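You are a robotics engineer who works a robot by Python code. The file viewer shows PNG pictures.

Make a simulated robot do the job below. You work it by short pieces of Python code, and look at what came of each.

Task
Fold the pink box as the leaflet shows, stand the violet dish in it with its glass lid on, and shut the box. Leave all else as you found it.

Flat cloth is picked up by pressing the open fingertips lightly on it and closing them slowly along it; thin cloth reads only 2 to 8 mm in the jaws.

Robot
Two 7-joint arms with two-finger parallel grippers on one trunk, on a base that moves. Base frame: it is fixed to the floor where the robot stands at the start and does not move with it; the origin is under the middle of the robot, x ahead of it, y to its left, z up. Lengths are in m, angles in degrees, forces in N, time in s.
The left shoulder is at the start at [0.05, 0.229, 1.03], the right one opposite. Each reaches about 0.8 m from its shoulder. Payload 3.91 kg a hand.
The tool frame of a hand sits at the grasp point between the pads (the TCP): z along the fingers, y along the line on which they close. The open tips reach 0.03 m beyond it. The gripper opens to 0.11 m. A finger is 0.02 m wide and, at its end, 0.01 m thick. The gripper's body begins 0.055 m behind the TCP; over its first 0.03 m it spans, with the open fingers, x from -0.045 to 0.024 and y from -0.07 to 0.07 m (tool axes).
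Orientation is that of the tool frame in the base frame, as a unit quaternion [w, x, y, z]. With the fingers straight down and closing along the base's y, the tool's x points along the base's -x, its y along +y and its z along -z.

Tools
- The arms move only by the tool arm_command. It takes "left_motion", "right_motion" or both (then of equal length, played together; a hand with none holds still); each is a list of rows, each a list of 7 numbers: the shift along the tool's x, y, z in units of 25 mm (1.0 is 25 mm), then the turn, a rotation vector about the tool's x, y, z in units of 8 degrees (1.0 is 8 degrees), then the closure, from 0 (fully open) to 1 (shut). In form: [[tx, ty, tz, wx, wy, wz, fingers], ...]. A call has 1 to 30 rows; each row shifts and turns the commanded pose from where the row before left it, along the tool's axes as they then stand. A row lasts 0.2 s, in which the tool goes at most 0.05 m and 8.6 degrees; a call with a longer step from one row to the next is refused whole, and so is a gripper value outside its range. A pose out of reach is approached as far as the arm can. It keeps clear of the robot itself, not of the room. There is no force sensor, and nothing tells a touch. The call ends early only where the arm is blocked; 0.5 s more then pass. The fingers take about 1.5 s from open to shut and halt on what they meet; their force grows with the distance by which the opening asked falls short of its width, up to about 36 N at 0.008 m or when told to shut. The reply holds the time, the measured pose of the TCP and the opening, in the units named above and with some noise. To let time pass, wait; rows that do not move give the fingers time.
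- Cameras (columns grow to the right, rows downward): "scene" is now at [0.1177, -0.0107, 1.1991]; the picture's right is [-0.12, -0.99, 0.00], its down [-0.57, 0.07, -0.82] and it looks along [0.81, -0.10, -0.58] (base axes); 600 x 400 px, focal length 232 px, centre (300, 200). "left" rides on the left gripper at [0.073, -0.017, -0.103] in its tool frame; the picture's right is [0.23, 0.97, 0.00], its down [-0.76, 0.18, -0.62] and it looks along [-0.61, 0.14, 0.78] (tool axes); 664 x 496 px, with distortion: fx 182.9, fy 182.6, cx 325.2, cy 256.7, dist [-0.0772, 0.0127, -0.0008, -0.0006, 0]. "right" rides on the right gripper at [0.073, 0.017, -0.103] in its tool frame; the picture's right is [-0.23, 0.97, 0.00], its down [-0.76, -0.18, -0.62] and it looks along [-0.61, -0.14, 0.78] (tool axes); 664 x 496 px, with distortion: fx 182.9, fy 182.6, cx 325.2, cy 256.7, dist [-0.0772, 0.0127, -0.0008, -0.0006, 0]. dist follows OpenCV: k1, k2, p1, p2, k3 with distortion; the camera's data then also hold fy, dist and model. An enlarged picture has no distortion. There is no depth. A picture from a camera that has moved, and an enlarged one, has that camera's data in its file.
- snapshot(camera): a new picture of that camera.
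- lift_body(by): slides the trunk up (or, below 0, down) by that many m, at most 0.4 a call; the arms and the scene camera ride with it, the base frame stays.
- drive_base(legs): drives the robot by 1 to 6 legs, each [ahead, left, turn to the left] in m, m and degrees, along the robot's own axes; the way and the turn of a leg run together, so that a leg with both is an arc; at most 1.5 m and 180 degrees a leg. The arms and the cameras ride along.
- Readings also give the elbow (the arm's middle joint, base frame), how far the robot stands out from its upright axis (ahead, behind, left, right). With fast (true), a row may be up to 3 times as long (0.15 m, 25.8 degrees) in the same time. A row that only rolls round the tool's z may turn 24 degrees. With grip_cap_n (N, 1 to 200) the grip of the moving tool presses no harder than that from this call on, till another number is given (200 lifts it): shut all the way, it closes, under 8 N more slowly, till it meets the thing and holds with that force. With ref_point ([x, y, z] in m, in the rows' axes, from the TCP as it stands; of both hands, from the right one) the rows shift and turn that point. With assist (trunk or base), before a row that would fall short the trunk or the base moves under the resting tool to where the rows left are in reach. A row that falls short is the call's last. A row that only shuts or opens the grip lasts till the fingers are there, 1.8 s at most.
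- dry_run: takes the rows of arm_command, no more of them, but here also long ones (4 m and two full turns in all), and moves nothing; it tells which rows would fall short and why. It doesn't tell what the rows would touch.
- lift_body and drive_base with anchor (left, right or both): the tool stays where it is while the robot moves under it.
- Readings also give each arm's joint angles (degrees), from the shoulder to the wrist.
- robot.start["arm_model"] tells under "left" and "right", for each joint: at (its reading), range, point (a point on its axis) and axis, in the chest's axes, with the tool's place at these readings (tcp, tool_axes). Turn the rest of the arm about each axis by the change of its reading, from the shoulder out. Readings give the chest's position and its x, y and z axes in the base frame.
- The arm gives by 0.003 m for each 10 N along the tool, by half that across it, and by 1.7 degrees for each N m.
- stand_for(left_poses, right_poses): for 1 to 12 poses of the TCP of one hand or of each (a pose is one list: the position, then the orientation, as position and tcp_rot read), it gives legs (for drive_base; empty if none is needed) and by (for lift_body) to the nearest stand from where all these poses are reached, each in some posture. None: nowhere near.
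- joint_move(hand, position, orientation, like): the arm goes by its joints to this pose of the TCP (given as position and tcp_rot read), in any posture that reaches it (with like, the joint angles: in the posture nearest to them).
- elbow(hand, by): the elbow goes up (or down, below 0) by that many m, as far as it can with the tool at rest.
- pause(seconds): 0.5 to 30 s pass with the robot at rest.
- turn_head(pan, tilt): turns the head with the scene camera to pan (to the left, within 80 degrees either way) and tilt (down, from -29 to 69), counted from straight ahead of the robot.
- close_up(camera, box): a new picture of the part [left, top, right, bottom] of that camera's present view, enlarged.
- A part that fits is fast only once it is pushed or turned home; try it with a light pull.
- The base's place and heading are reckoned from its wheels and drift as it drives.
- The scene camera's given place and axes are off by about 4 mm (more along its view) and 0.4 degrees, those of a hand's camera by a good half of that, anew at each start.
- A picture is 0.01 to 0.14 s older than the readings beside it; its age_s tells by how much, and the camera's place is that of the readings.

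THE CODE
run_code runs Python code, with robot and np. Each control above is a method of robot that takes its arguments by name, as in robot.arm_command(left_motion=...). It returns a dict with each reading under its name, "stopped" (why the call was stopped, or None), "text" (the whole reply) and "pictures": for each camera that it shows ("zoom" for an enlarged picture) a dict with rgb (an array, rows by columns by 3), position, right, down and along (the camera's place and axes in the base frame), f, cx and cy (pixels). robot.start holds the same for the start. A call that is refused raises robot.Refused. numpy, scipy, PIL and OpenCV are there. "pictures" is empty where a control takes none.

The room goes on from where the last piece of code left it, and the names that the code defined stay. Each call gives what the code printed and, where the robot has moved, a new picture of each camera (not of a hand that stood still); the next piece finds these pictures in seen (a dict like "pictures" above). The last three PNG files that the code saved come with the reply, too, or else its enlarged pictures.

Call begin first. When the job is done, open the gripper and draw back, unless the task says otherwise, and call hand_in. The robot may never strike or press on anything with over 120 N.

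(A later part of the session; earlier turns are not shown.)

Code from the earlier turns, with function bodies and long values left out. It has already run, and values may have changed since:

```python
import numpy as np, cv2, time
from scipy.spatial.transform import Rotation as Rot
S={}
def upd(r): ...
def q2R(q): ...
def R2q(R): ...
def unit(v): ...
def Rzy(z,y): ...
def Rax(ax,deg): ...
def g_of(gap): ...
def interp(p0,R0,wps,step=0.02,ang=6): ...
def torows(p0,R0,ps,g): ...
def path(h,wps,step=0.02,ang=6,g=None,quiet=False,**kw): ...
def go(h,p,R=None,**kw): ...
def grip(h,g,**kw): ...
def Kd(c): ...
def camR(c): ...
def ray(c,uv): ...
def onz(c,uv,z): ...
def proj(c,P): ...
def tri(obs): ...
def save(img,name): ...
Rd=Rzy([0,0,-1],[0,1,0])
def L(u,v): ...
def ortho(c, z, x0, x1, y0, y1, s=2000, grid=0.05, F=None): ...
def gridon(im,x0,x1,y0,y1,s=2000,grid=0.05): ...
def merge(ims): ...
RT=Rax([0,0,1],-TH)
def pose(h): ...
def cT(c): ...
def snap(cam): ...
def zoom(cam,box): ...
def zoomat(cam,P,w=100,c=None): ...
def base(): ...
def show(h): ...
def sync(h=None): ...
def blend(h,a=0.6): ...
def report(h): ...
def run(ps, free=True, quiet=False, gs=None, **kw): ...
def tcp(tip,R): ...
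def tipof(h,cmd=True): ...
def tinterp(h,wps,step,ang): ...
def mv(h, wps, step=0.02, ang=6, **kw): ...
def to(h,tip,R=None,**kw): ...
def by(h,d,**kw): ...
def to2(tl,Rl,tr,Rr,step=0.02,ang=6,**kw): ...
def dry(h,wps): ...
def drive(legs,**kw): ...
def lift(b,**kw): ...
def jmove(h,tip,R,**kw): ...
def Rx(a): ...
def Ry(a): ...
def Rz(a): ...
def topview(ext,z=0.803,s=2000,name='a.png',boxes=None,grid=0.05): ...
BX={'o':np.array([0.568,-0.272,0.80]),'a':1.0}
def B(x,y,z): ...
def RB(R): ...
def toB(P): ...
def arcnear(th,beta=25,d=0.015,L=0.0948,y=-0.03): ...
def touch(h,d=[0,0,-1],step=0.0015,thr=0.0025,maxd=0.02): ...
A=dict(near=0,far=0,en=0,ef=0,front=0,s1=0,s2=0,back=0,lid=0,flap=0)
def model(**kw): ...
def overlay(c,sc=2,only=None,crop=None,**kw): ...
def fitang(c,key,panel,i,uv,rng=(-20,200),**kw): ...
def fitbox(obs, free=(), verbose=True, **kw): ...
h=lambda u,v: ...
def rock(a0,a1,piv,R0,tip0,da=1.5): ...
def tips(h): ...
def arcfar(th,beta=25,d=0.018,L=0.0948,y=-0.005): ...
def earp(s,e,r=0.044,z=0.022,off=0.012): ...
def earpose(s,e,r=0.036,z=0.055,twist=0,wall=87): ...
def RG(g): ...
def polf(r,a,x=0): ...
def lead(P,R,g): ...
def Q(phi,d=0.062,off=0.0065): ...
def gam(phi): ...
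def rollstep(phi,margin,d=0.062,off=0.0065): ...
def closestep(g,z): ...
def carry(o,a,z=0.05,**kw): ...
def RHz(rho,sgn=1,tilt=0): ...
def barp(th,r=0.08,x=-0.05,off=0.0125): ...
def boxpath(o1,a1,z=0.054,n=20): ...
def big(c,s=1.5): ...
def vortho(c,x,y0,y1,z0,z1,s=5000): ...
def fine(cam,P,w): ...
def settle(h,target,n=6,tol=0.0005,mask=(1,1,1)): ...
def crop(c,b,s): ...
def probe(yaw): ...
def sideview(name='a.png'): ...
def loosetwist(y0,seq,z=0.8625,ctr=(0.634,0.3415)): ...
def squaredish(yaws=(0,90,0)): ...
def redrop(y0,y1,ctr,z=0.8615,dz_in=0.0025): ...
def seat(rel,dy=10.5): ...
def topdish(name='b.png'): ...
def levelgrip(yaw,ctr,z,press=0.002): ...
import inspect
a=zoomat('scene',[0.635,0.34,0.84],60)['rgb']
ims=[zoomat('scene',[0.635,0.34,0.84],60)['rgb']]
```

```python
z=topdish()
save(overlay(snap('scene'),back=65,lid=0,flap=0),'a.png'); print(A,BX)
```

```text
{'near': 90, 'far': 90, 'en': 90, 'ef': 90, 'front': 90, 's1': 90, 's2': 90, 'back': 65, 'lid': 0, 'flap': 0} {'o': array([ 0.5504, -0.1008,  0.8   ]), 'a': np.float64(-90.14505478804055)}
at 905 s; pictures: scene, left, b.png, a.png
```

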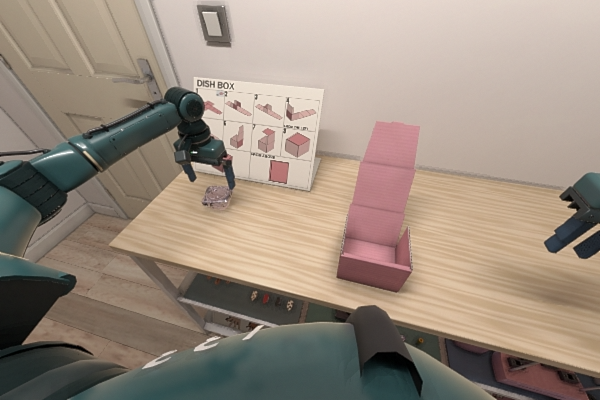

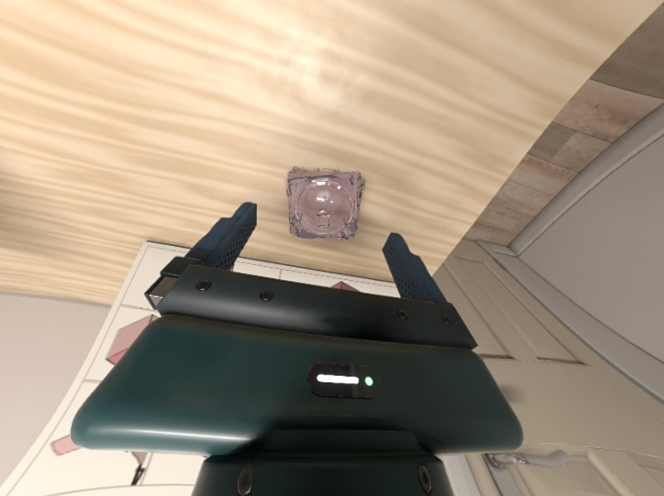

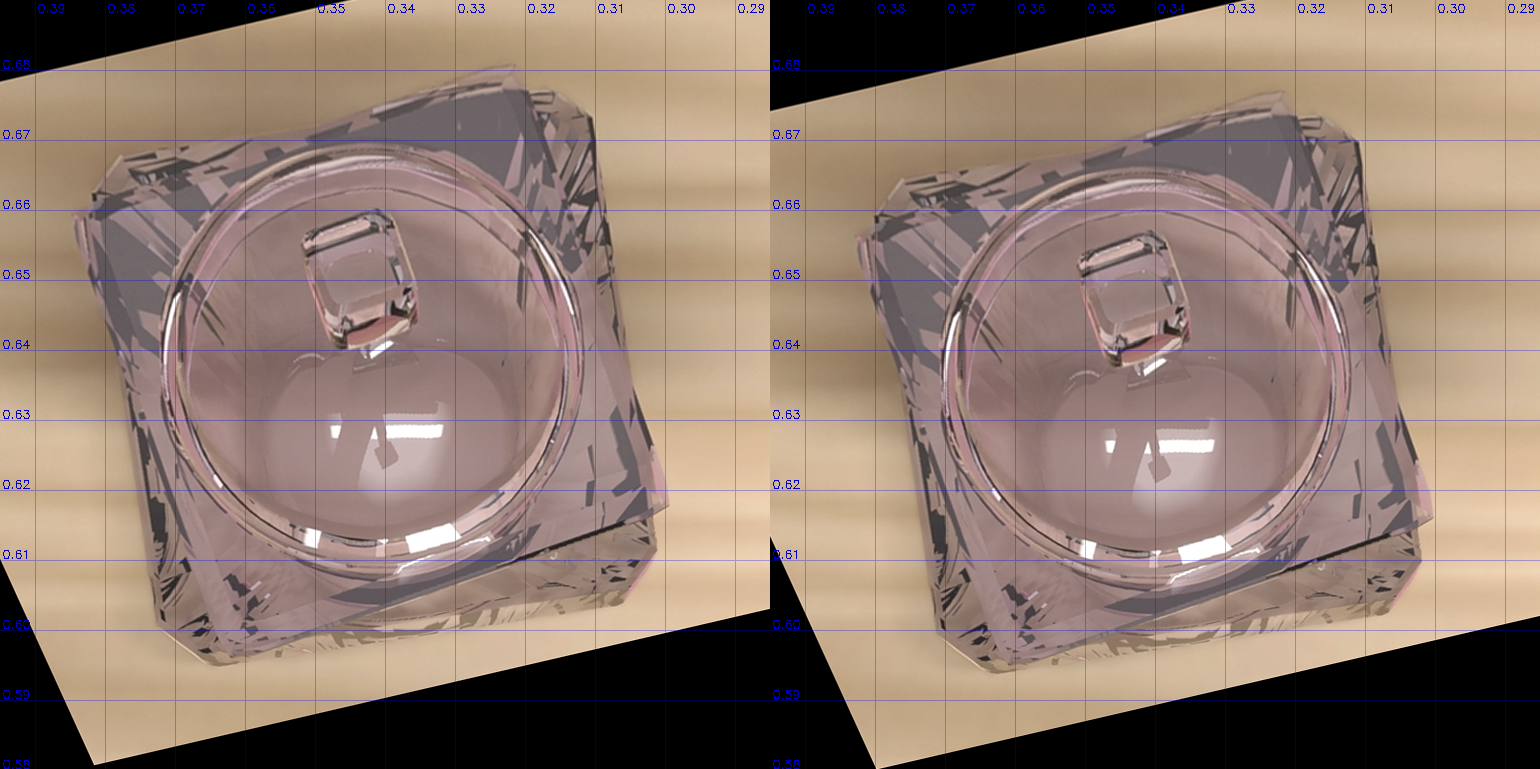

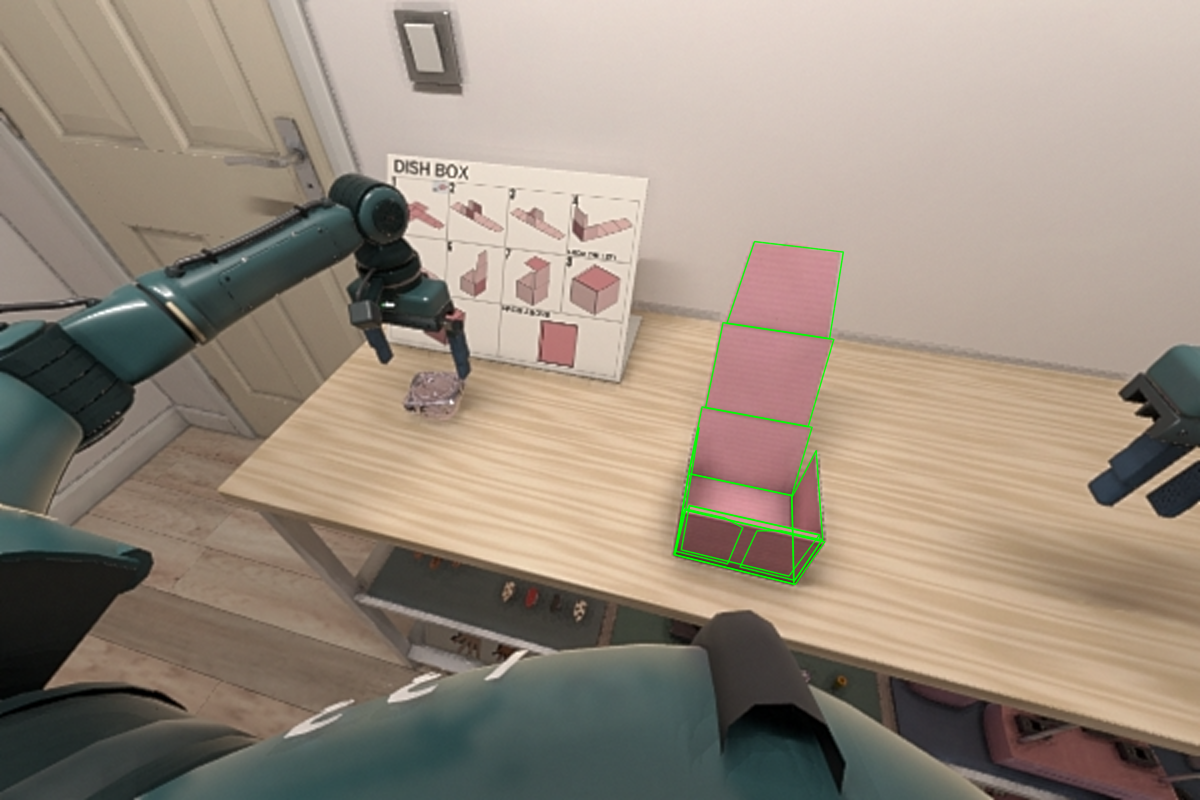

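```python
R9=Rz(8.9)@Rd
to('left',[0.6358,0.3413,0.88],R9,quiet=True)
grip('left',g_of(0.092),grip_cap_n=200)
to('left',[0.6358,0.3413,0.827],R9,step=0.006,quiet=True)
settle('left',[0.6358,0.3413,0.827],n=8)
a=zoomat('scene',[0.635,0.34,0.84],70)['rgb']
grip('left',1.0,grip_cap_n=20); upd(robot.pause(seconds=1))
report('left')
b=zoomat('scene',[0.635,0.34,0.84],70)['rgb']
by('left',[0,0,0.015],step=0.003,free=False)
c=zoomat('scene',[0.635,0.34,0.84],70)['rgb']
save(np.hstack([a,b,c]),'b.png')
save(zoomat('left',tipof('left'),180)['rgb'],'a.png')
```

```text
left gap 0.0918
settled [0.6353 0.3409 0.8266] cmd [0.6355 0.341  0.8268]
left gap 0.0732
left tip [0.6351 0.3408 0.8265] err mm [-0.4 -0.1 -0.3] deg [-0.4 -0.   0. ] gap 0.0732
left tip [0.6353 0.341  0.842 ] err mm [-0.3  0.1  0.2] deg [-0.3 -0.   0. ] gap 0.0732
at 912 s; pictures: scene, left, b.png, a.png
```

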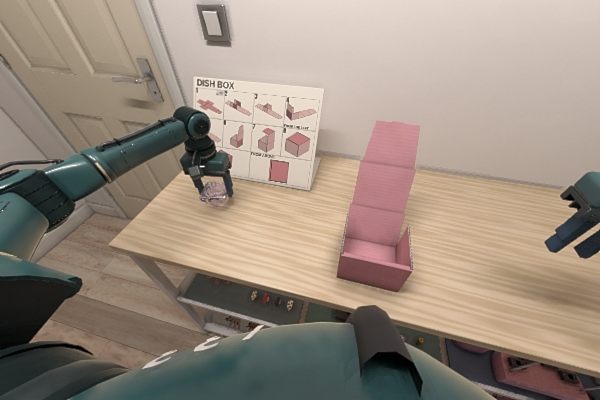

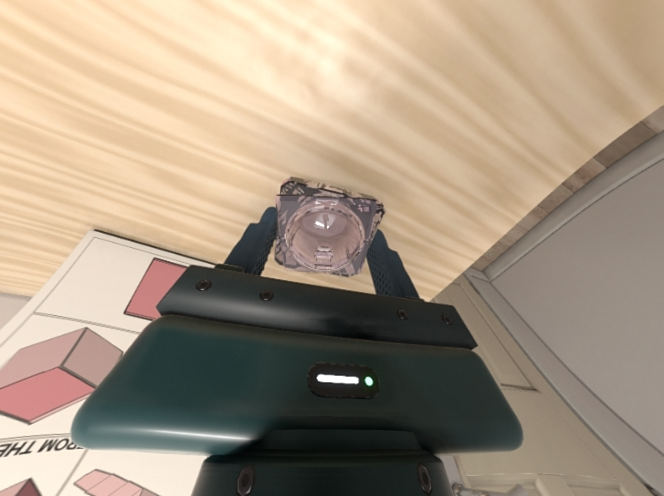

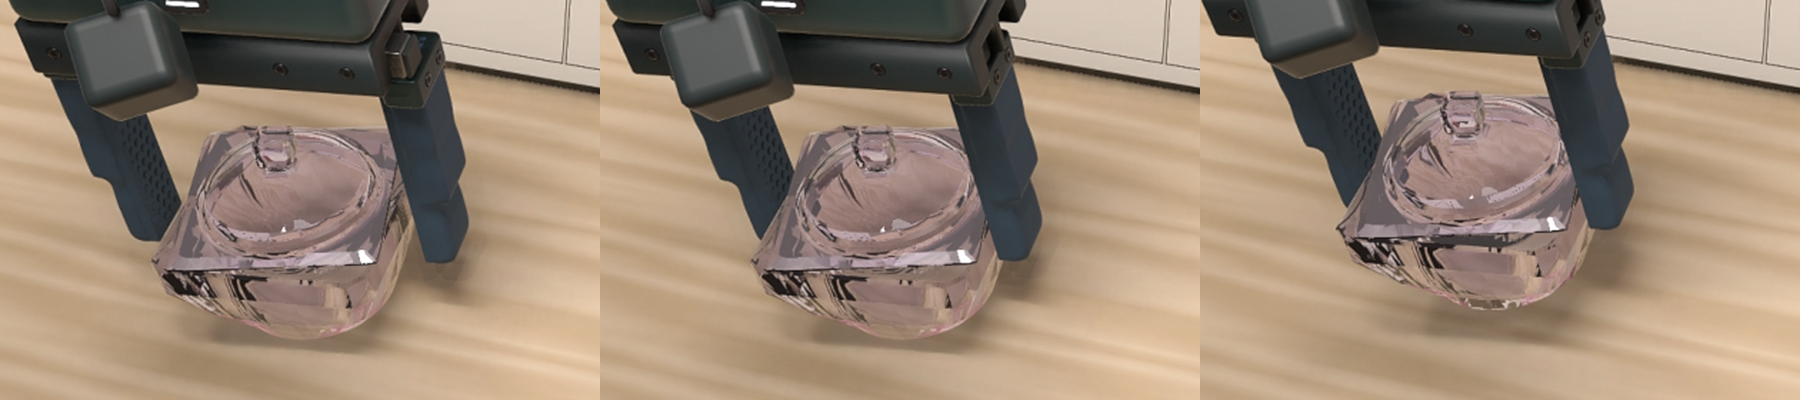

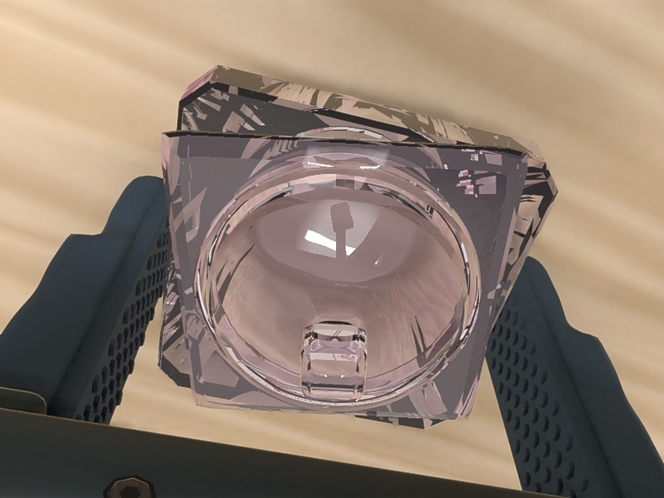

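```python
tg=B(0,0.007,0); print(tg)
print(dry('left',[([0.62,0.33,0.96],R9),([0.558,0.2,0.96],Rd),([tg[0],tg[1],0.96],Rd),([tg[0],tg[1],0.83],Rd)]))
to('left',[0.625,0.335,0.96],R9,step=0.012,quiet=True)
mv('left',[([0.558,0.2,0.96],Rd),([tg[0],tg[1],0.96],Rd)],step=0.015,ang=2)
c=snap('left'); save(overlay(c),'a.png')
save(zoomat('scene',B(0,0,0.1),200)['rgb'],'b.png')
```

```text
[ 0.5574 -0.1008  0.8   ]
left every row is in reach
{'stopped': None, 'text': 'every row is in reach', 'every row is in reach': '', 'pictures': {}}
left tip [ 0.5587 -0.0989  0.9599] err mm [ 1.3  1.9 -0.1] deg [ 0.   0.1 -0. ] gap 0.0732
at 922 s; pictures: scene, left, a.png, b.png
```

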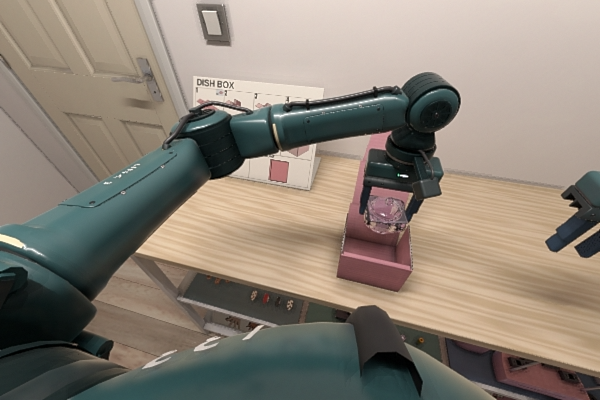

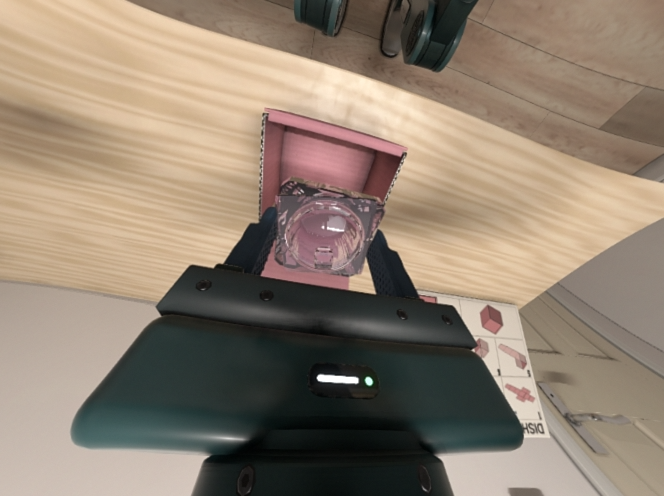

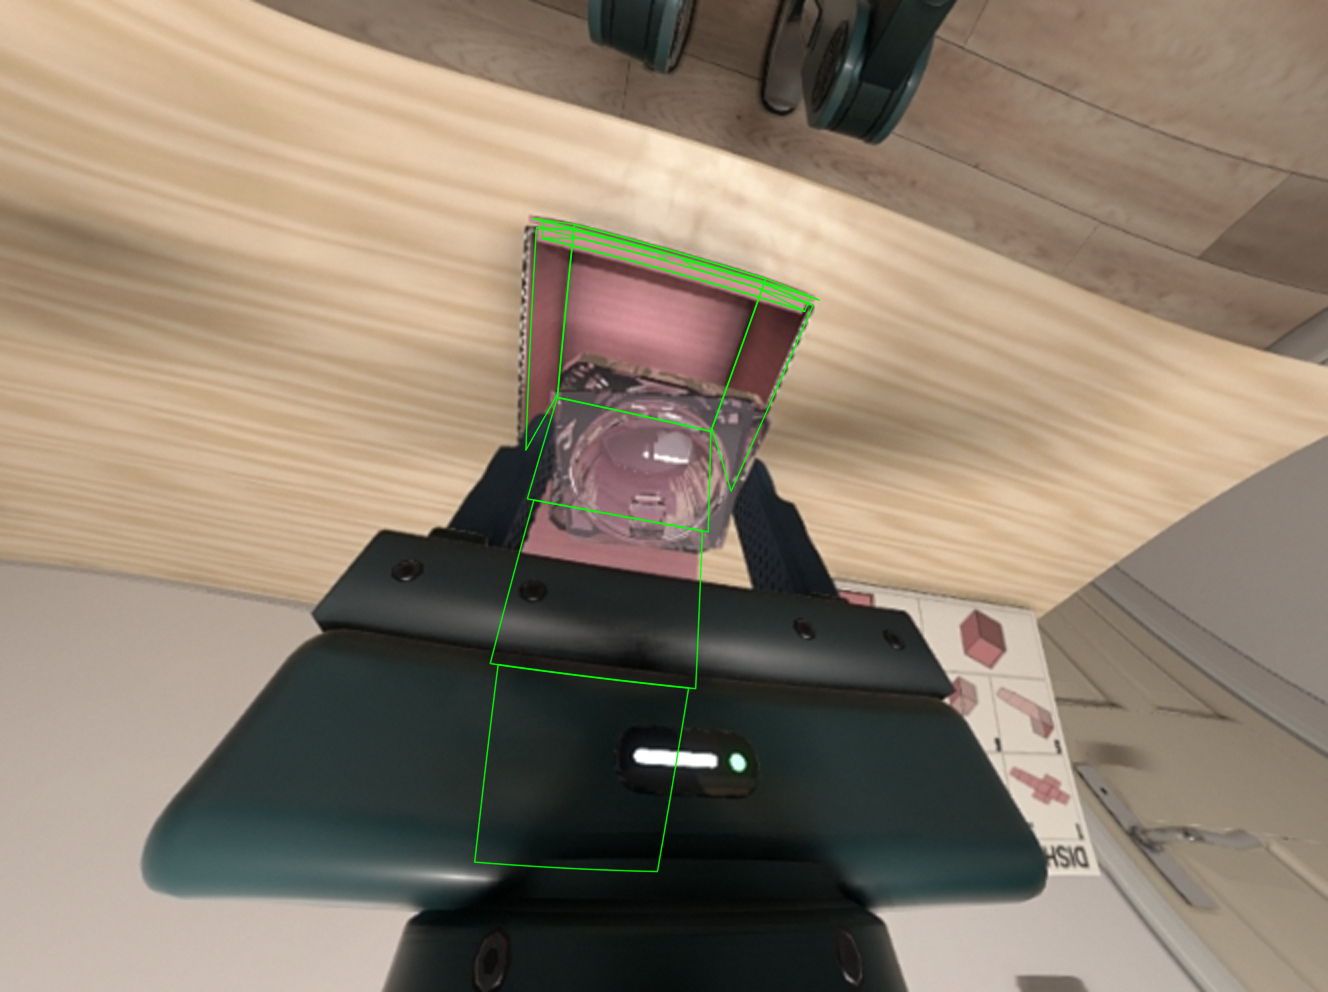

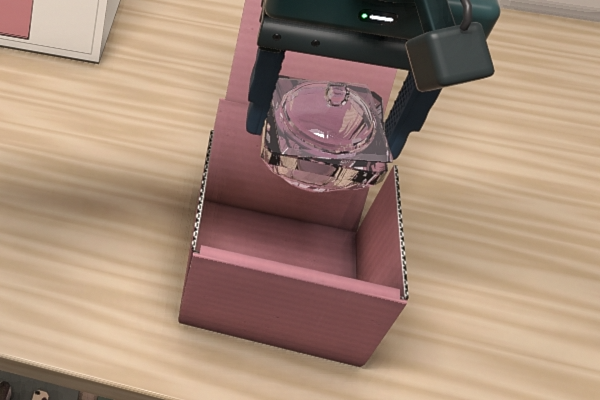

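```python
T_=np.array([0.557,-0.102,0.93])
to('left',T_,Rd,step=0.008,quiet=True); settle('left',T_)
to('left',np.array([0.557,-0.102,0.885])+(tipof('left')-tipof('left',False)),Rd,step=0.006,free=False)
a=zoomat('scene',B(0,0,0.08),160)['rgb']
to('left',np.array([0.557,-0.102,0.838]),Rd,step=0.005,free=False)
b=zoomat('scene',B(0,0,0.08),160)['rgb']
save(np.hstack([a,b]),'b.png')
save(zoomat('left',tipof('left'),330)['rgb'],'a.png')
```

```text
settled [ 0.5569 -0.101   0.931 ] cmd [ 0.5569 -0.1018  0.9297]
left tip [ 0.5575 -0.1027  0.8837] err mm [0.6 0.2 0. ] deg [ 0.   0.1 -0. ] gap 0.0732
left tip [ 0.5567 -0.1023  0.8385] err mm [-0.3 -0.3  0.5] deg [-0.1  0.1 -0. ] gap 0.0732
at 930 s; pictures: scene, left, b.png, a.png
```

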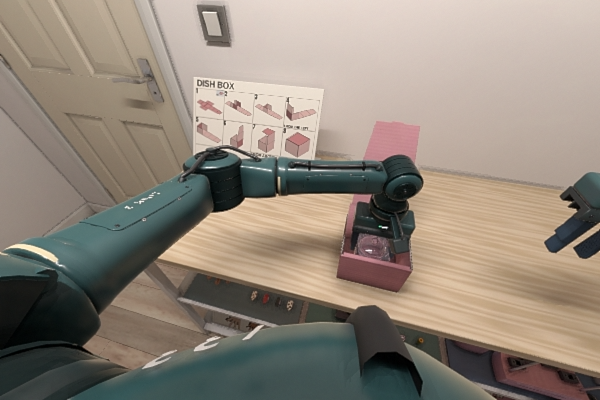

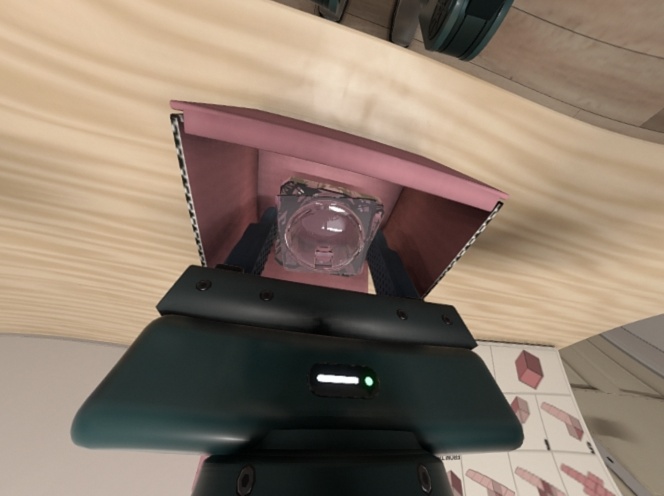

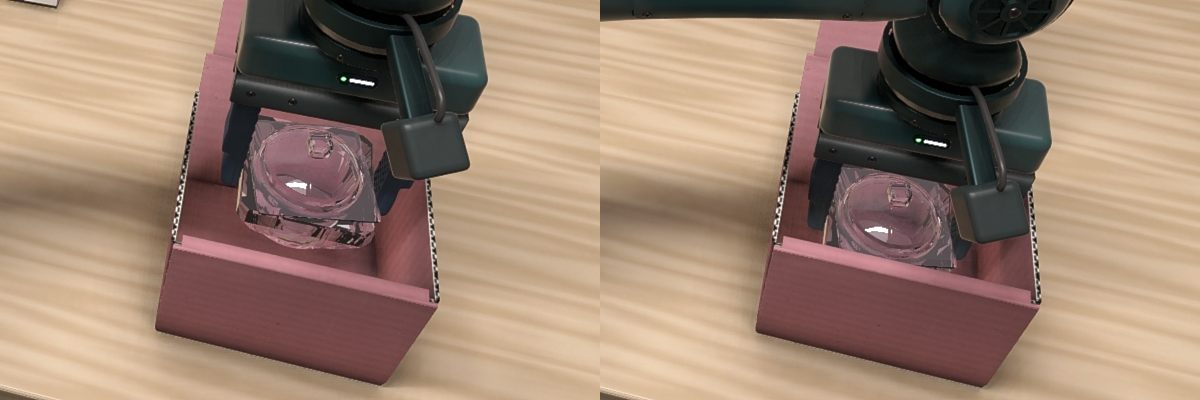

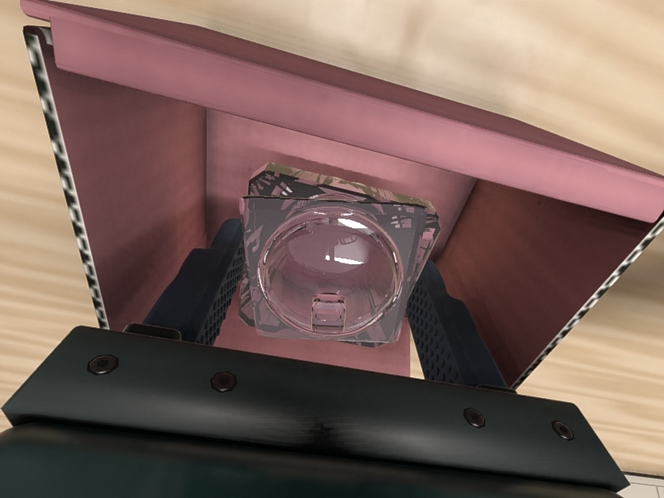

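```python
for i in range(14):
    by('left',[0,0,-0.001],free=False,quiet=True)
    m=tipof('left',False); e=(m-tipof('left'))[2]
    print(np.round(m,4),round(e*1000,1))
    if e>0.0015 and m[2]<0.8315: break
grip('left',g_of(0.082)); upd(robot.pause(seconds=0.5))
a=zoomat('left',tipof('left'),250)['rgb']
report('left')
by('left',[0,0,0.03],step=0.005,free=False)
b=zoomat('left',B(0,0.007,0.03),250)['rgb']
to('left',[0.557,-0.102,0.94],Rd,step=0.008)
c=zoomat('left',B(0,0.0,0.05),220)['rgb']
save(np.hstack([a,b]),'b.png'); save(c,'a.png')
```

```text
[ 0.5579 -0.1004  0.8375] 0.5
[ 0.5579 -0.1005  0.8374] 1.4
[ 0.5573 -0.1013  0.8361] 1.1
[ 0.5583 -0.1008  0.8335] -0.5
[ 0.5556 -0.1011  0.8321] -0.9
[ 0.5565 -0.1013  0.8323] 0.3
[ 0.5568 -0.1009  0.8318] 0.8
[ 0.5564 -0.1012  0.831 ] 1.0
[ 0.5562 -0.1017  0.8293] 0.3
[ 0.5561 -0.1017  0.8291] 1.1
[ 0.5561 -0.1018  0.8291] 2.1
left gap 0.0823
left tip [ 0.5579 -0.1023  0.8275] err mm [ 0.9 -0.3  0.5] deg [-0.1  0.  -0. ] gap 0.0823
left tip [ 0.5575 -0.1019  0.8583] err mm [0.5 0.1 1.3] deg [-0.1  0.  -0. ] gap 0.0823
left tip [ 0.5571 -0.1021  0.9388] err mm [ 0.1 -0.  -1.2] deg [-0.1  0.  -0. ] gap 0.0823
at 941 s; pictures: scene, left, b.png, a.png
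```

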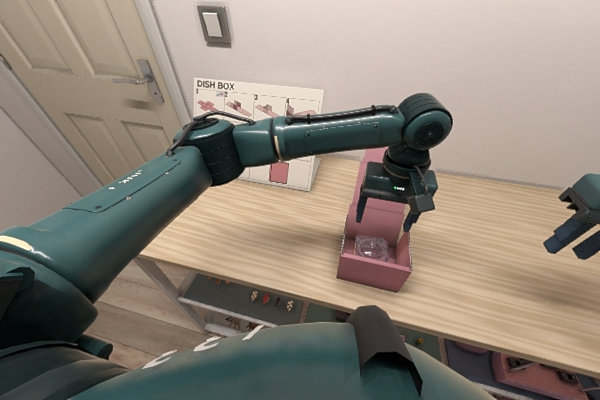

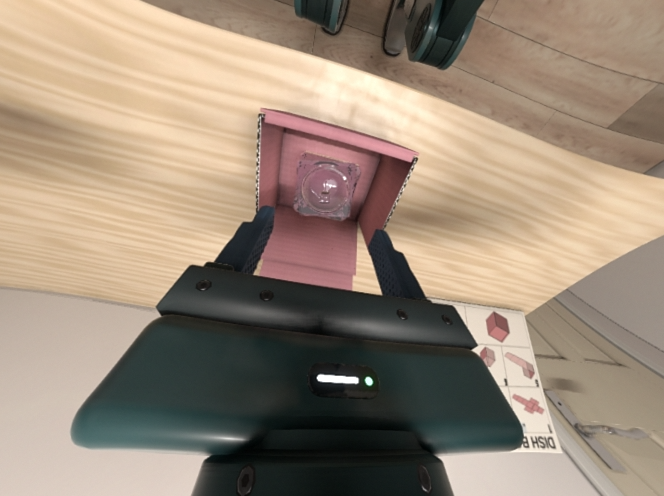

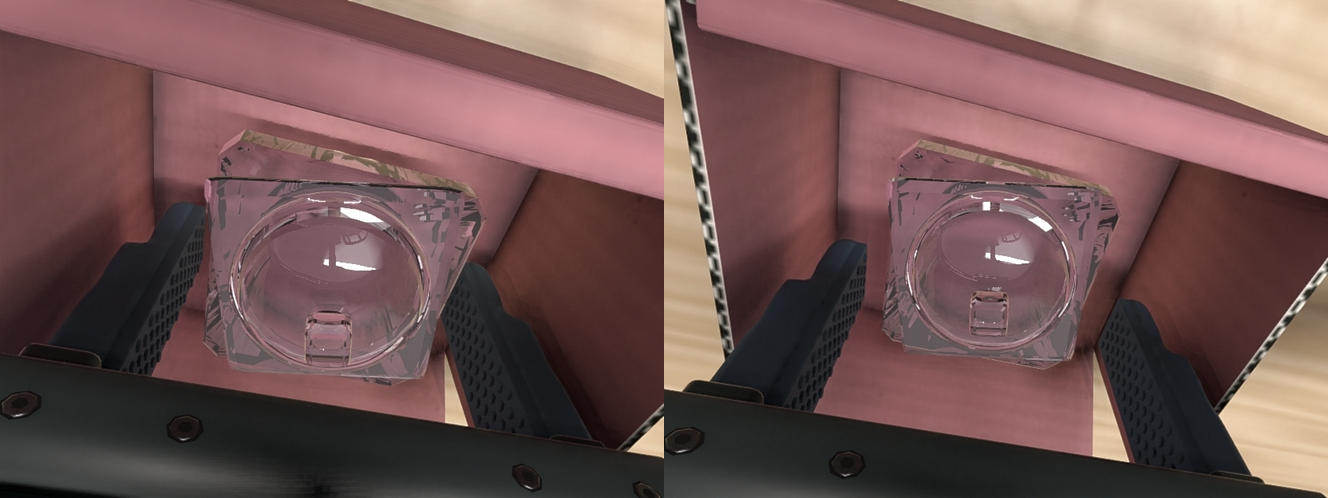

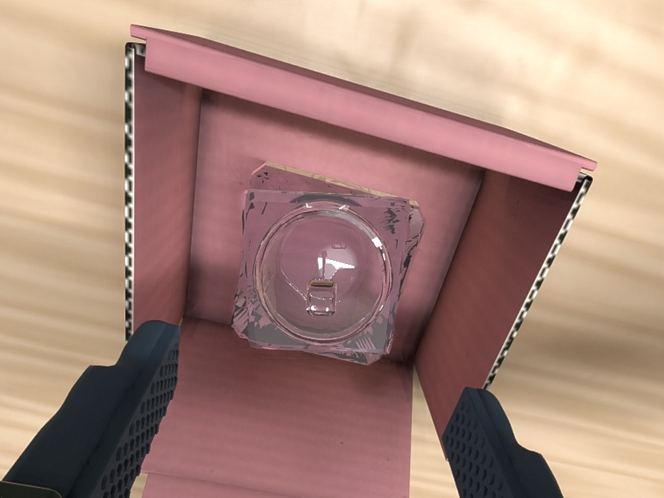

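```python
mv('left',[([0.53,-0.09,0.99],Rd),([0.45,0.15,1.0],Rd),([0.40,0.40,0.95],Rd)],quiet=True)
c=snap('scene')
z=robot.close_up(camera='scene',box=[215,110,325,190])
save(z['pictures']['zoom']['rgb'],'a.png')
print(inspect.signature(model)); 
m=model()
for k,v in m.items(): print(k, np.round(np.array([toB(p) for p in v]),4).tolist())
```

```text
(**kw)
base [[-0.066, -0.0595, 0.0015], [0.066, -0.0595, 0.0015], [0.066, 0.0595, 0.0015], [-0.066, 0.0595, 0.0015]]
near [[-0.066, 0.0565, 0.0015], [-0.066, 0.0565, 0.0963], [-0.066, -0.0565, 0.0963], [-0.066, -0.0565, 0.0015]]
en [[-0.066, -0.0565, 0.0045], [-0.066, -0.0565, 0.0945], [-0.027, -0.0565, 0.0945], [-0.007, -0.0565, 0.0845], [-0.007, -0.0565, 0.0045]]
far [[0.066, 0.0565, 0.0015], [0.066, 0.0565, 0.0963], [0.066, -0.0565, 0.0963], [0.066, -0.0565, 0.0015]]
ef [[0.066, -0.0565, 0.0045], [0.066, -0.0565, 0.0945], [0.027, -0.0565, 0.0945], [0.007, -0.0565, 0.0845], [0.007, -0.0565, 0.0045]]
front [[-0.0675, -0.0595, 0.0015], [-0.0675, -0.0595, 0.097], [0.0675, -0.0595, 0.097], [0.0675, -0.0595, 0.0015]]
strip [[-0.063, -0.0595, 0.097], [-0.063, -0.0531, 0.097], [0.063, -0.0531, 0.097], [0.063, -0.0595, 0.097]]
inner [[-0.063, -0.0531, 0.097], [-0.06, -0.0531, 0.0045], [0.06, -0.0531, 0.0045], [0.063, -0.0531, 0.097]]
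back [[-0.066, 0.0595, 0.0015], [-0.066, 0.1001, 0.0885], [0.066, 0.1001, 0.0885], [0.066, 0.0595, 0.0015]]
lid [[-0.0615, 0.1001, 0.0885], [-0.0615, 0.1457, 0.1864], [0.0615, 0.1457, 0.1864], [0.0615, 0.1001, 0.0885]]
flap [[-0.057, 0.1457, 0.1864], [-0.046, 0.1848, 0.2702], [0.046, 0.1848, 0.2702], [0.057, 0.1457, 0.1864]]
at 947 s; pictures: scene, left, a.png
```

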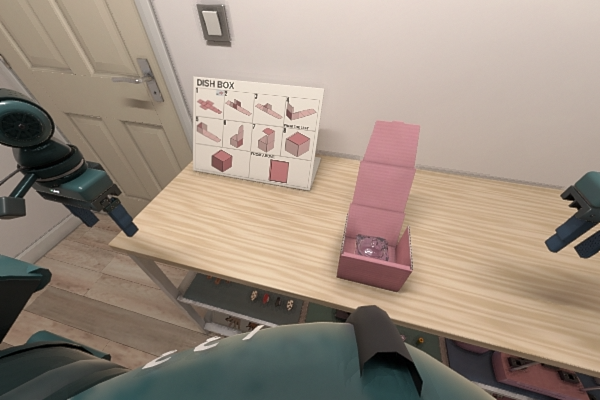

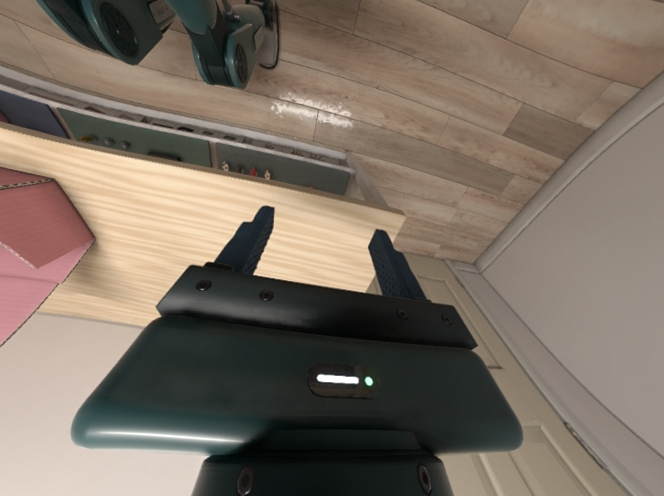

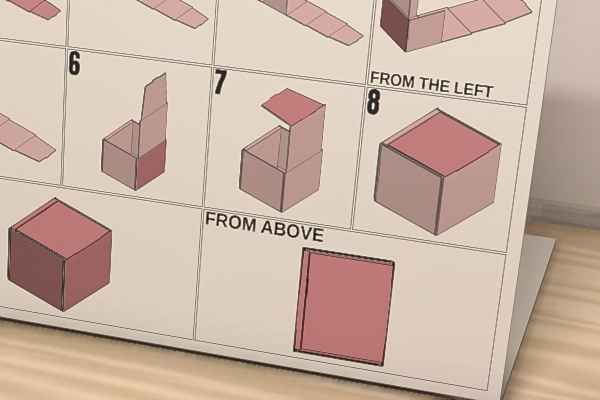

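```python
from scipy.optimize import least_squares
AM=robot.start['arm_model']
def fk(h,q,chest=None):
    m=AM[h]; R=np.eye(3); t=np.zeros(3); pts=[]
    for i in range(7):
        p=R@np.array(m['point'][i])+t; a=R@np.array(m['axis'][i]); Ri=Rax(a,q[i]-m['at'][i]); pts.append(p)
        R=Ri@R; t=Ri@(t-p)+p
    p=R@np.array(m['tcp'])+t; Rt=R@np.array(m['tool_axes']).T
    cp=RT@np.array(S['chest position']) if chest is None else np.array(chest); cR=RT@np.array(S['chest axes']).T
    return cR@p+cp, cR@Rt, np.array([cR@x+cp for x in pts])
for hh in ('left','right'):
    p,R,pts=fk(hh,S[hh+'_joint angles']); print(p-pose(hh)[0], np.abs(R-pose(hh)[1]).max())
def ik(h,tip,R,q0,chest=None,w=1e-4):
    rg=np.array(AM[h]['range']); P=tcp(tip,R); q0=np.clip(q0,rg[:,0]+1,rg[:,1]-1)
    def res(q):
        p,Rt,_=fk(h,q,chest); return np.r_[(p-P)*10,Rot.from_matrix(Rt.T@R).as_rotvec(),(q-q0)*w]
    s=least_squares(res,q0,bounds=(rg[:,0],rg[:,1])); return s.x,np.linalg.norm(s.fun[:6])
def RS(rho,side,sgn):
    u=np.array([0,np.cos(np.radians(rho)),np.sin(np.radians(rho))]); z=np.array([side*1.,0,0]); x=sgn*u
    return RB(np.column_stack([x,np.cross(z,x),z]))
def U(a): return np.array([np.cos(np.radians(a)),np.sin(np.radians(a))])
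K0=np.array([0.0595,0.0015])
def chain(b,l,f):
    K1=K0+0.096*U(b); K2=K1+0.108*U(b+l); return K1,K2,K2+0.0955*U(b+l+f)
def lidpose(b,l,s=0.07,x=0.042,sgn=1):
    p=chain(b,l,0)[0]+s*U(b+l); return B(x,*p),RS(b+l,-1,sgn)
def flappose(b,l,f,s=0.03,x=-0.036,sgn=-1,extra=0):
    p=chain(b,l,0)[1]+s*U(b+l+f); return B(x,*p),RS(b+l+f+extra,1,sgn)
PATH=[(65,0,0),(78,12,0),(78,12,45),(78,12,90),(78,12,115),(90,25,116),(90,38,116),(90,50,110),(90,65,100),(90,79,95)]
rng=np.random.default_rng(0)
def explore(h,poses,n=25,chest=None):
    rg=np.array(AM[h]['range']); out=[]
    for k in range(n):
        q=rng.uniform(rg[:,0],rg[:,1]); q[:4]=np.array([80,60,-70,90])+rng.normal(0,25,4)
        q,e=ik(h,*poses[len(poses)//2],q,chest,w=1e-5)
        if e>2e-3: continue
        qs=[None]*len(poses); qs[len(poses)//2]=q; ok=True
        for rr in (range(len(poses)//2+1,len(poses)),range(len(poses)//2-1,-1,-1)):
            qq=q
            for i in rr:
                qq,e=ik(h,*poses[i],qq,chest); qs[i]=qq; ok&=e<3e-3
        if ok:
            qs=np.array(qs); mg=np.minimum(qs-rg[:,0],rg[:,1]-qs).min(); out.append((mg,qs))
    out.sort(key=lambda x:-x[0]); return out
t0=time.time()
for sgn in (1,-1):
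    o=explore('right',[lidpose(b,l,sgn=sgn) for b,l,f in [PATH[i] for i in (0,1,5,7,9)]],n=8); print('right',sgn,len(o))
    if o: print(o[0][0]); print(np.round(o[0][1])); print(fk('right',o[0][1][-1])[2][[3,5]])
    o=explore('left',[flappose(*p,sgn=sgn) for p in PATH[1:8]],n=8); print('left',sgn,len(o))
    if o: print(o[0][0]); print(np.round(o[0][1])); print(fk('left',o[0][1][-1])[2][[3,5]])
print(time.time()-t0)
```

```text
[ 0.0002 -0.0015 -0.0008] 0.0010535466125846692
[ 0.0007 -0.0001  0.0006] 0.002834375480271781
right 1 6
15.270198528350647
[[ 53.  32. -54.  54. 149. -76. 108.]
 [ 44.  40. -48.  74. 147. -68.  88.]
 [ 34.  45. -41.  88. 144. -64.  65.]
 [ 26.  45. -36.  92. 140. -64.  40.]
 [ 19.  41. -30.  91. 135. -67.  10.]]
[[ 0.2585 -0.4651  0.9302]
 [ 0.5406 -0.3628  0.9108]]
left 1 6
19.336954640767175
[[ 56.  32. -59.  83. 145. -49.  99.]
 [ 48.  31. -50.  89. 134. -50.  60.]
 [ 40.  28. -42.  89. 125. -54.  17.]
 [ 37.  25. -38.  87. 121. -58.  -8.]
 [ 26.  27. -34. 100. 116. -55. -32.]
 [ 22.  26. -33. 102. 114. -56. -46.]
 [ 18.  26. -32. 102. 113. -56. -54.]]
[[0.2693 0.317  0.8875]
 [0.5176 0.1553 0.9387]]
right -1 5
43.04668225849137
[[ 70.  36. -91.  54.   1.  72.  93.]
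 [ 66.  47. -87.  74.  -2.  63.  70.]
 [ 59.  54. -81.  88.  -6.  57.  45.]
 [ 52.  56. -76.  92.  -9.  56.  19.]
 [ 43.  55. -70.  91. -14.  57. -11.]]
[[ 0.3006 -0.5114  1.0146]
 [ 0.5405 -0.3628  0.9109]]
left -1 7
41.603881659603445
[[ 73.  37. -85.  83.  -6.  44.  80.]
 [ 64.  38. -75.  89. -18.  42.  42.]
 [ 54.  36. -64.  89. -30.  44.   2.]
 [ 49.  34. -59.  87. -36.  47. -21.]
 [ 38.  38. -54. 100. -44.  43. -44.]
 [ 33.  37. -51. 102. -47.  43. -57.]
 [ 29.  37. -50. 102. -48.  43. -65.]]
[[0.302  0.3648 0.934 ]
 [0.5176 0.1553 0.9388]]
29.084683179855347
at 947 s; pictures: none, as the robot has not moved
```

```python
BX['o']=np.array([0.5504,-0.1018,0.8])
t1,R1=lidpose(65,0,x=0.20,sgn=-1); t1=t1+[-0.06,0,0.05]
t2,R2=lidpose(65,0,x=0.10,sgn=-1)
print(t1,t2)
r=dry('right',[(t1,R1),(t2,R2)])
tl,Rl=flappose(78,12,0,x=-0.36); tl=tl+[-0.12,0,0.03]; print(tl)
q,e=ik('left',tl,Rl,np.array([73,37,-85,83,-6,44,80.])); print(q,e,fk('left',q)[2])
```

```text
[ 0.6195 -0.3021  1.0019] [ 0.6798 -0.2021  0.9519]
right right hand would fall short: row 1, 2 (row 1: joint 7 at its end (1 is at the shoulder); short by 0.063 m and 65.0 degrees; another posture of the arm reaches the last pose; with assist the robot looks for a place from which the rows are in reach)
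[0.5108 0.258  1.0634]
[ 71.3759  83.1013 -85.0155  90.1317  -0.6242  83.0584  76.3821] 1.3422433649745942e-05 [[0.1643 0.1255 1.1509]
 [0.1644 0.1899 1.1509]
 [0.1752 0.2822 1.1473]
 [0.2194 0.4952 1.1343]
 [0.3143 0.5032 1.1111]
 [0.5112 0.478  1.0635]
 [0.5111 0.423  1.0634]]
at 947 s; pictures: scene
```

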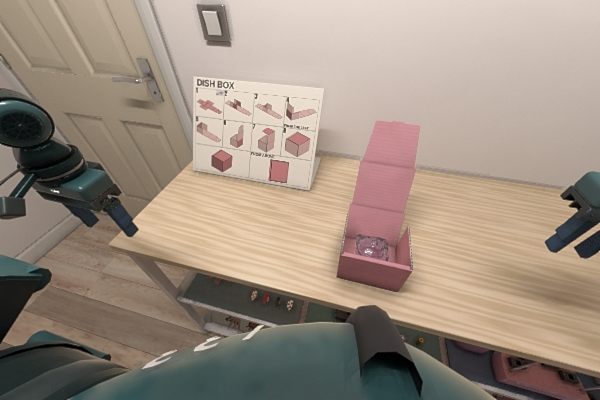

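```python
tr=np.array([0.52,-0.36,1.04]); 
qr,e=ik('right',tr,R1,np.array([70,36,-91,54,1,72,93.])); print(qr,e)
def sweep(h,q1):
    q0=np.array(S[h+'_joint angles'])
    for t in np.linspace(0,1,7):
        p,R,pts=fk(h,q0+(q1-q0)*t); cam=p+R@np.array([0.073,0,-0.103])
        print(np.round(p+0.03*R[:,2],3),np.round(cam,3),np.round(pts[5],3),np.round(pts[3],3))
sweep('right',qr); print(); sweep('left',q)
```

```text
[ 72.4938  80.2179 -89.74    82.225   -0.0252  87.9134  97.7471] 2.3772196440707432e-05
[ 0.527 -0.371  0.989] [ 0.454 -0.372  1.122] [ 0.527 -0.373  1.209] [ 0.287 -0.552  1.178]
[ 0.499 -0.353  0.972] [ 0.474 -0.335  1.121] [ 0.54  -0.405  1.182] [ 0.28  -0.556  1.166]
[ 0.48  -0.335  0.971] [ 0.528 -0.333  1.115] [ 0.548 -0.438  1.153] [ 0.272 -0.559  1.155]
[ 0.473 -0.323  0.982] [ 0.577 -0.371  1.081] [ 0.549 -0.473  1.123] [ 0.263 -0.562  1.146]
[ 0.479 -0.321  1.   ] [ 0.585 -0.427  1.025] [ 0.545 -0.508  1.094] [ 0.254 -0.565  1.139]
[ 0.496 -0.332  1.02 ] [ 0.546 -0.47   0.98 ] [ 0.535 -0.544  1.066] [ 0.243 -0.568  1.133]
[ 0.52 -0.36  1.04] [ 0.489 -0.493  0.974] [ 0.519 -0.58   1.04 ] [ 0.232 -0.57   1.129]

[0.399 0.4   0.952] [0.326 0.4   1.085] [0.399 0.4   1.172] [0.114 0.496 1.169]
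[0.531 0.425 0.968] [0.402 0.41  1.046] [0.421 0.416 1.158] [0.132 0.499 1.165]
[0.629 0.431 1.027] [0.478 0.422 1.035] [0.442 0.431 1.142] [0.15 0.5  1.16]
[0.674 0.399 1.092] [0.533 0.42  1.04 ] [0.461 0.444 1.124] [0.167 0.501 1.154]
[0.662 0.337 1.127] [0.557 0.404 1.041] [0.479 0.457 1.105] [0.185 0.5   1.148]
[0.602 0.277 1.113] [0.547 0.387 1.023] [0.496 0.468 1.084] [0.202 0.498 1.141]
[0.511 0.258 1.063] [0.511 0.391 0.99 ] [0.511 0.478 1.063] [0.219 0.495 1.134]
at 947 s; pictures: none, as the robot has not moved
```

```python
jmove('right',tr,R1,like=[float(x) for x in qr])
tl=np.array([0.46,0.25,1.08]); q,e=ik('left',tl,Rl,q)
jmove('left',tl,Rl,like=[float(x) for x in q])
grip('left',g_of(0.03),grip_cap_n=200); grip('right',g_of(0.03),grip_cap_n=200)
r=dry('right',[(t1,R1),(t2,R2)])
mv('right',[(t1,R1),(t2,R2)],step=0.015); show('right')
c=snap('right'); save(overlay(c),'a.png')
```

```text
right p [ 0.5211 -0.3896  1.0389] z [ 0.0017  1.     -0.0054] y [-0.9059  0.0038  0.4235] gap 0.0301 q [72.9, 80.1, -90.3, 82.1, -0.2, 87.8, 97.9] el [ 0.2327 -0.5706  1.1263]
left p [0.4601 0.2776 1.0798] z [-0.0019 -1.     -0.0014] y [ 1.     -0.0018 -0.0049] gap 0.0823 q [63.3, 93.0, -77.1, 102.6, 0.6, 80.3, 76.2] el [0.1703 0.5007 1.1517]
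left gap 0.0301
right gap 0.0301
right every row is in reach
right tip [ 0.6787 -0.2017  0.9537] err mm [-1.1  0.4  1.7] deg [0.3 0.1 0. ] gap 0.0301
right p [ 0.6787 -0.2317  0.9536] z [0.0018 1.     0.0049] y [-0.9052 -0.0005  0.4249] gap 0.0301 q [67.7, 39.6, -86.9, 48.9, -2.2, 80.8, 95.3] el [ 0.3963 -0.4505  1.0559]
at 962 s; pictures: scene, right, left, a.png
```

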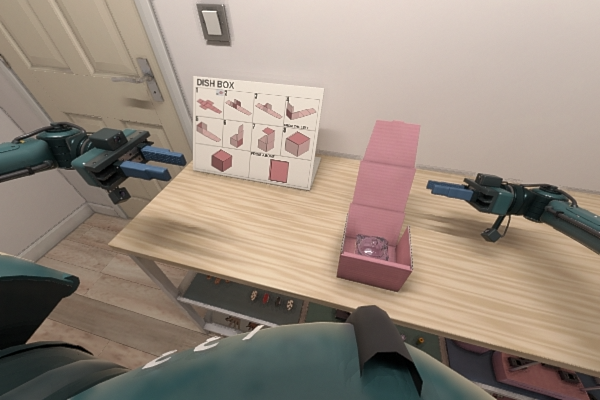

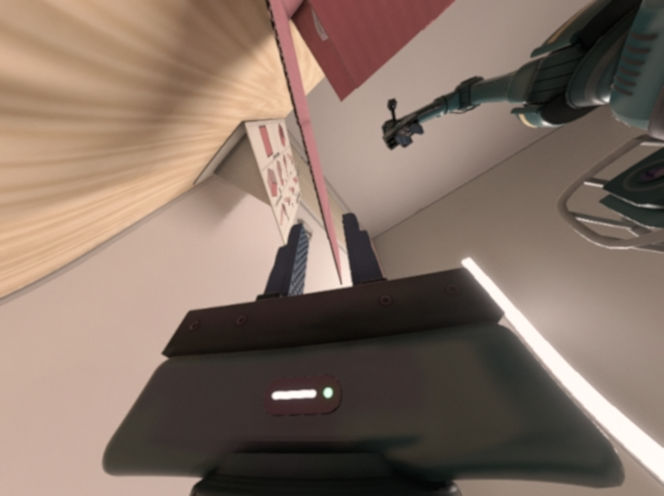

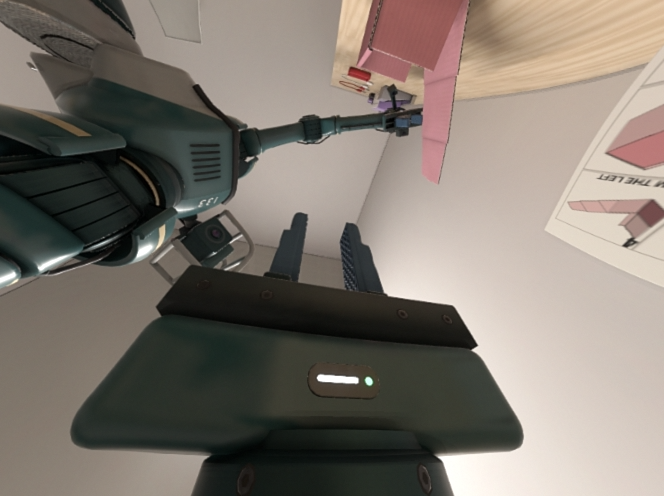

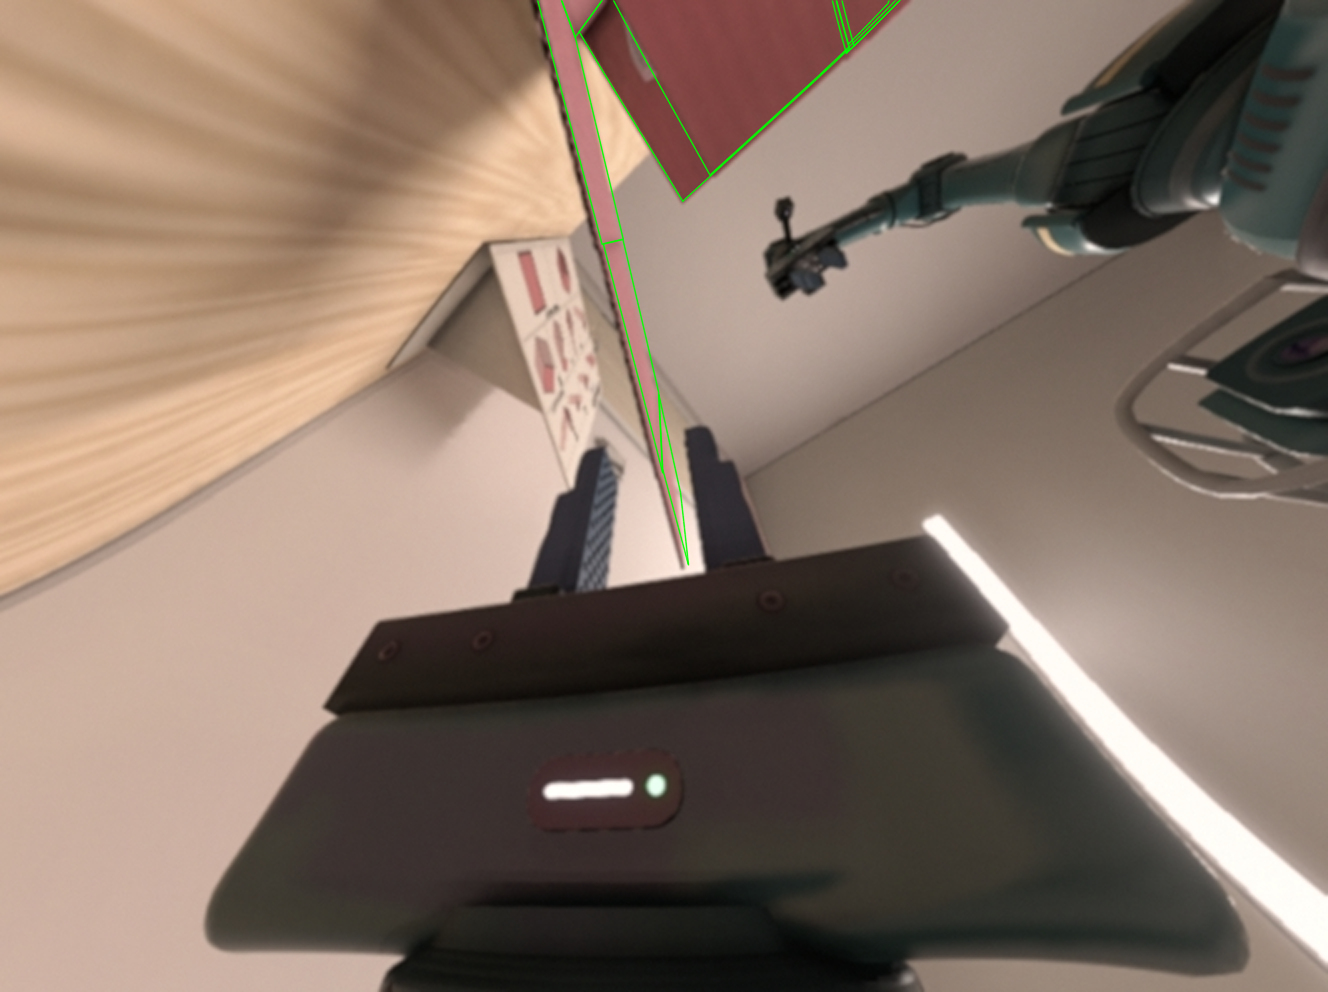

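```python
t,R=lidpose(64.6,0,sgn=-1)
to('right',t,R,step=0.008,quiet=True); settle('right',t)
grip('right',g_of(0.012)); grip('right',1.0,grip_cap_n=25); upd(robot.pause(seconds=0.5)); report('right')
w=[lidpose(64.6+(80-64.6)*k/8,10*k/8,sgn=-1) for k in range(1,9)]
mv('right',w,free=False)
A.update(back=80,lid=10,flap=0)
save(overlay(snap('right')),'a.png'); save(overlay(zoomat('scene',B(0,0.02,0.14),280)),'b.png')
```

```text
settled [ 0.6818 -0.1447  0.9528] cmd [ 0.6812 -0.1437  0.9513]
right gap 0.012
right gap 0.0019
right tip [ 0.6818 -0.1447  0.9529] err mm [ 0.5 -1.   1.6] deg [ 0.   0.1 -0.1] gap 0.0019
right tip [ 0.6248 -0.1435  0.968 ] err mm [-1.8  0.5  1.9] deg [ 0.3 -0.1 -0.3] gap 0.0019
at 973 s; pictures: scene, right, left, a.png, b.png
```

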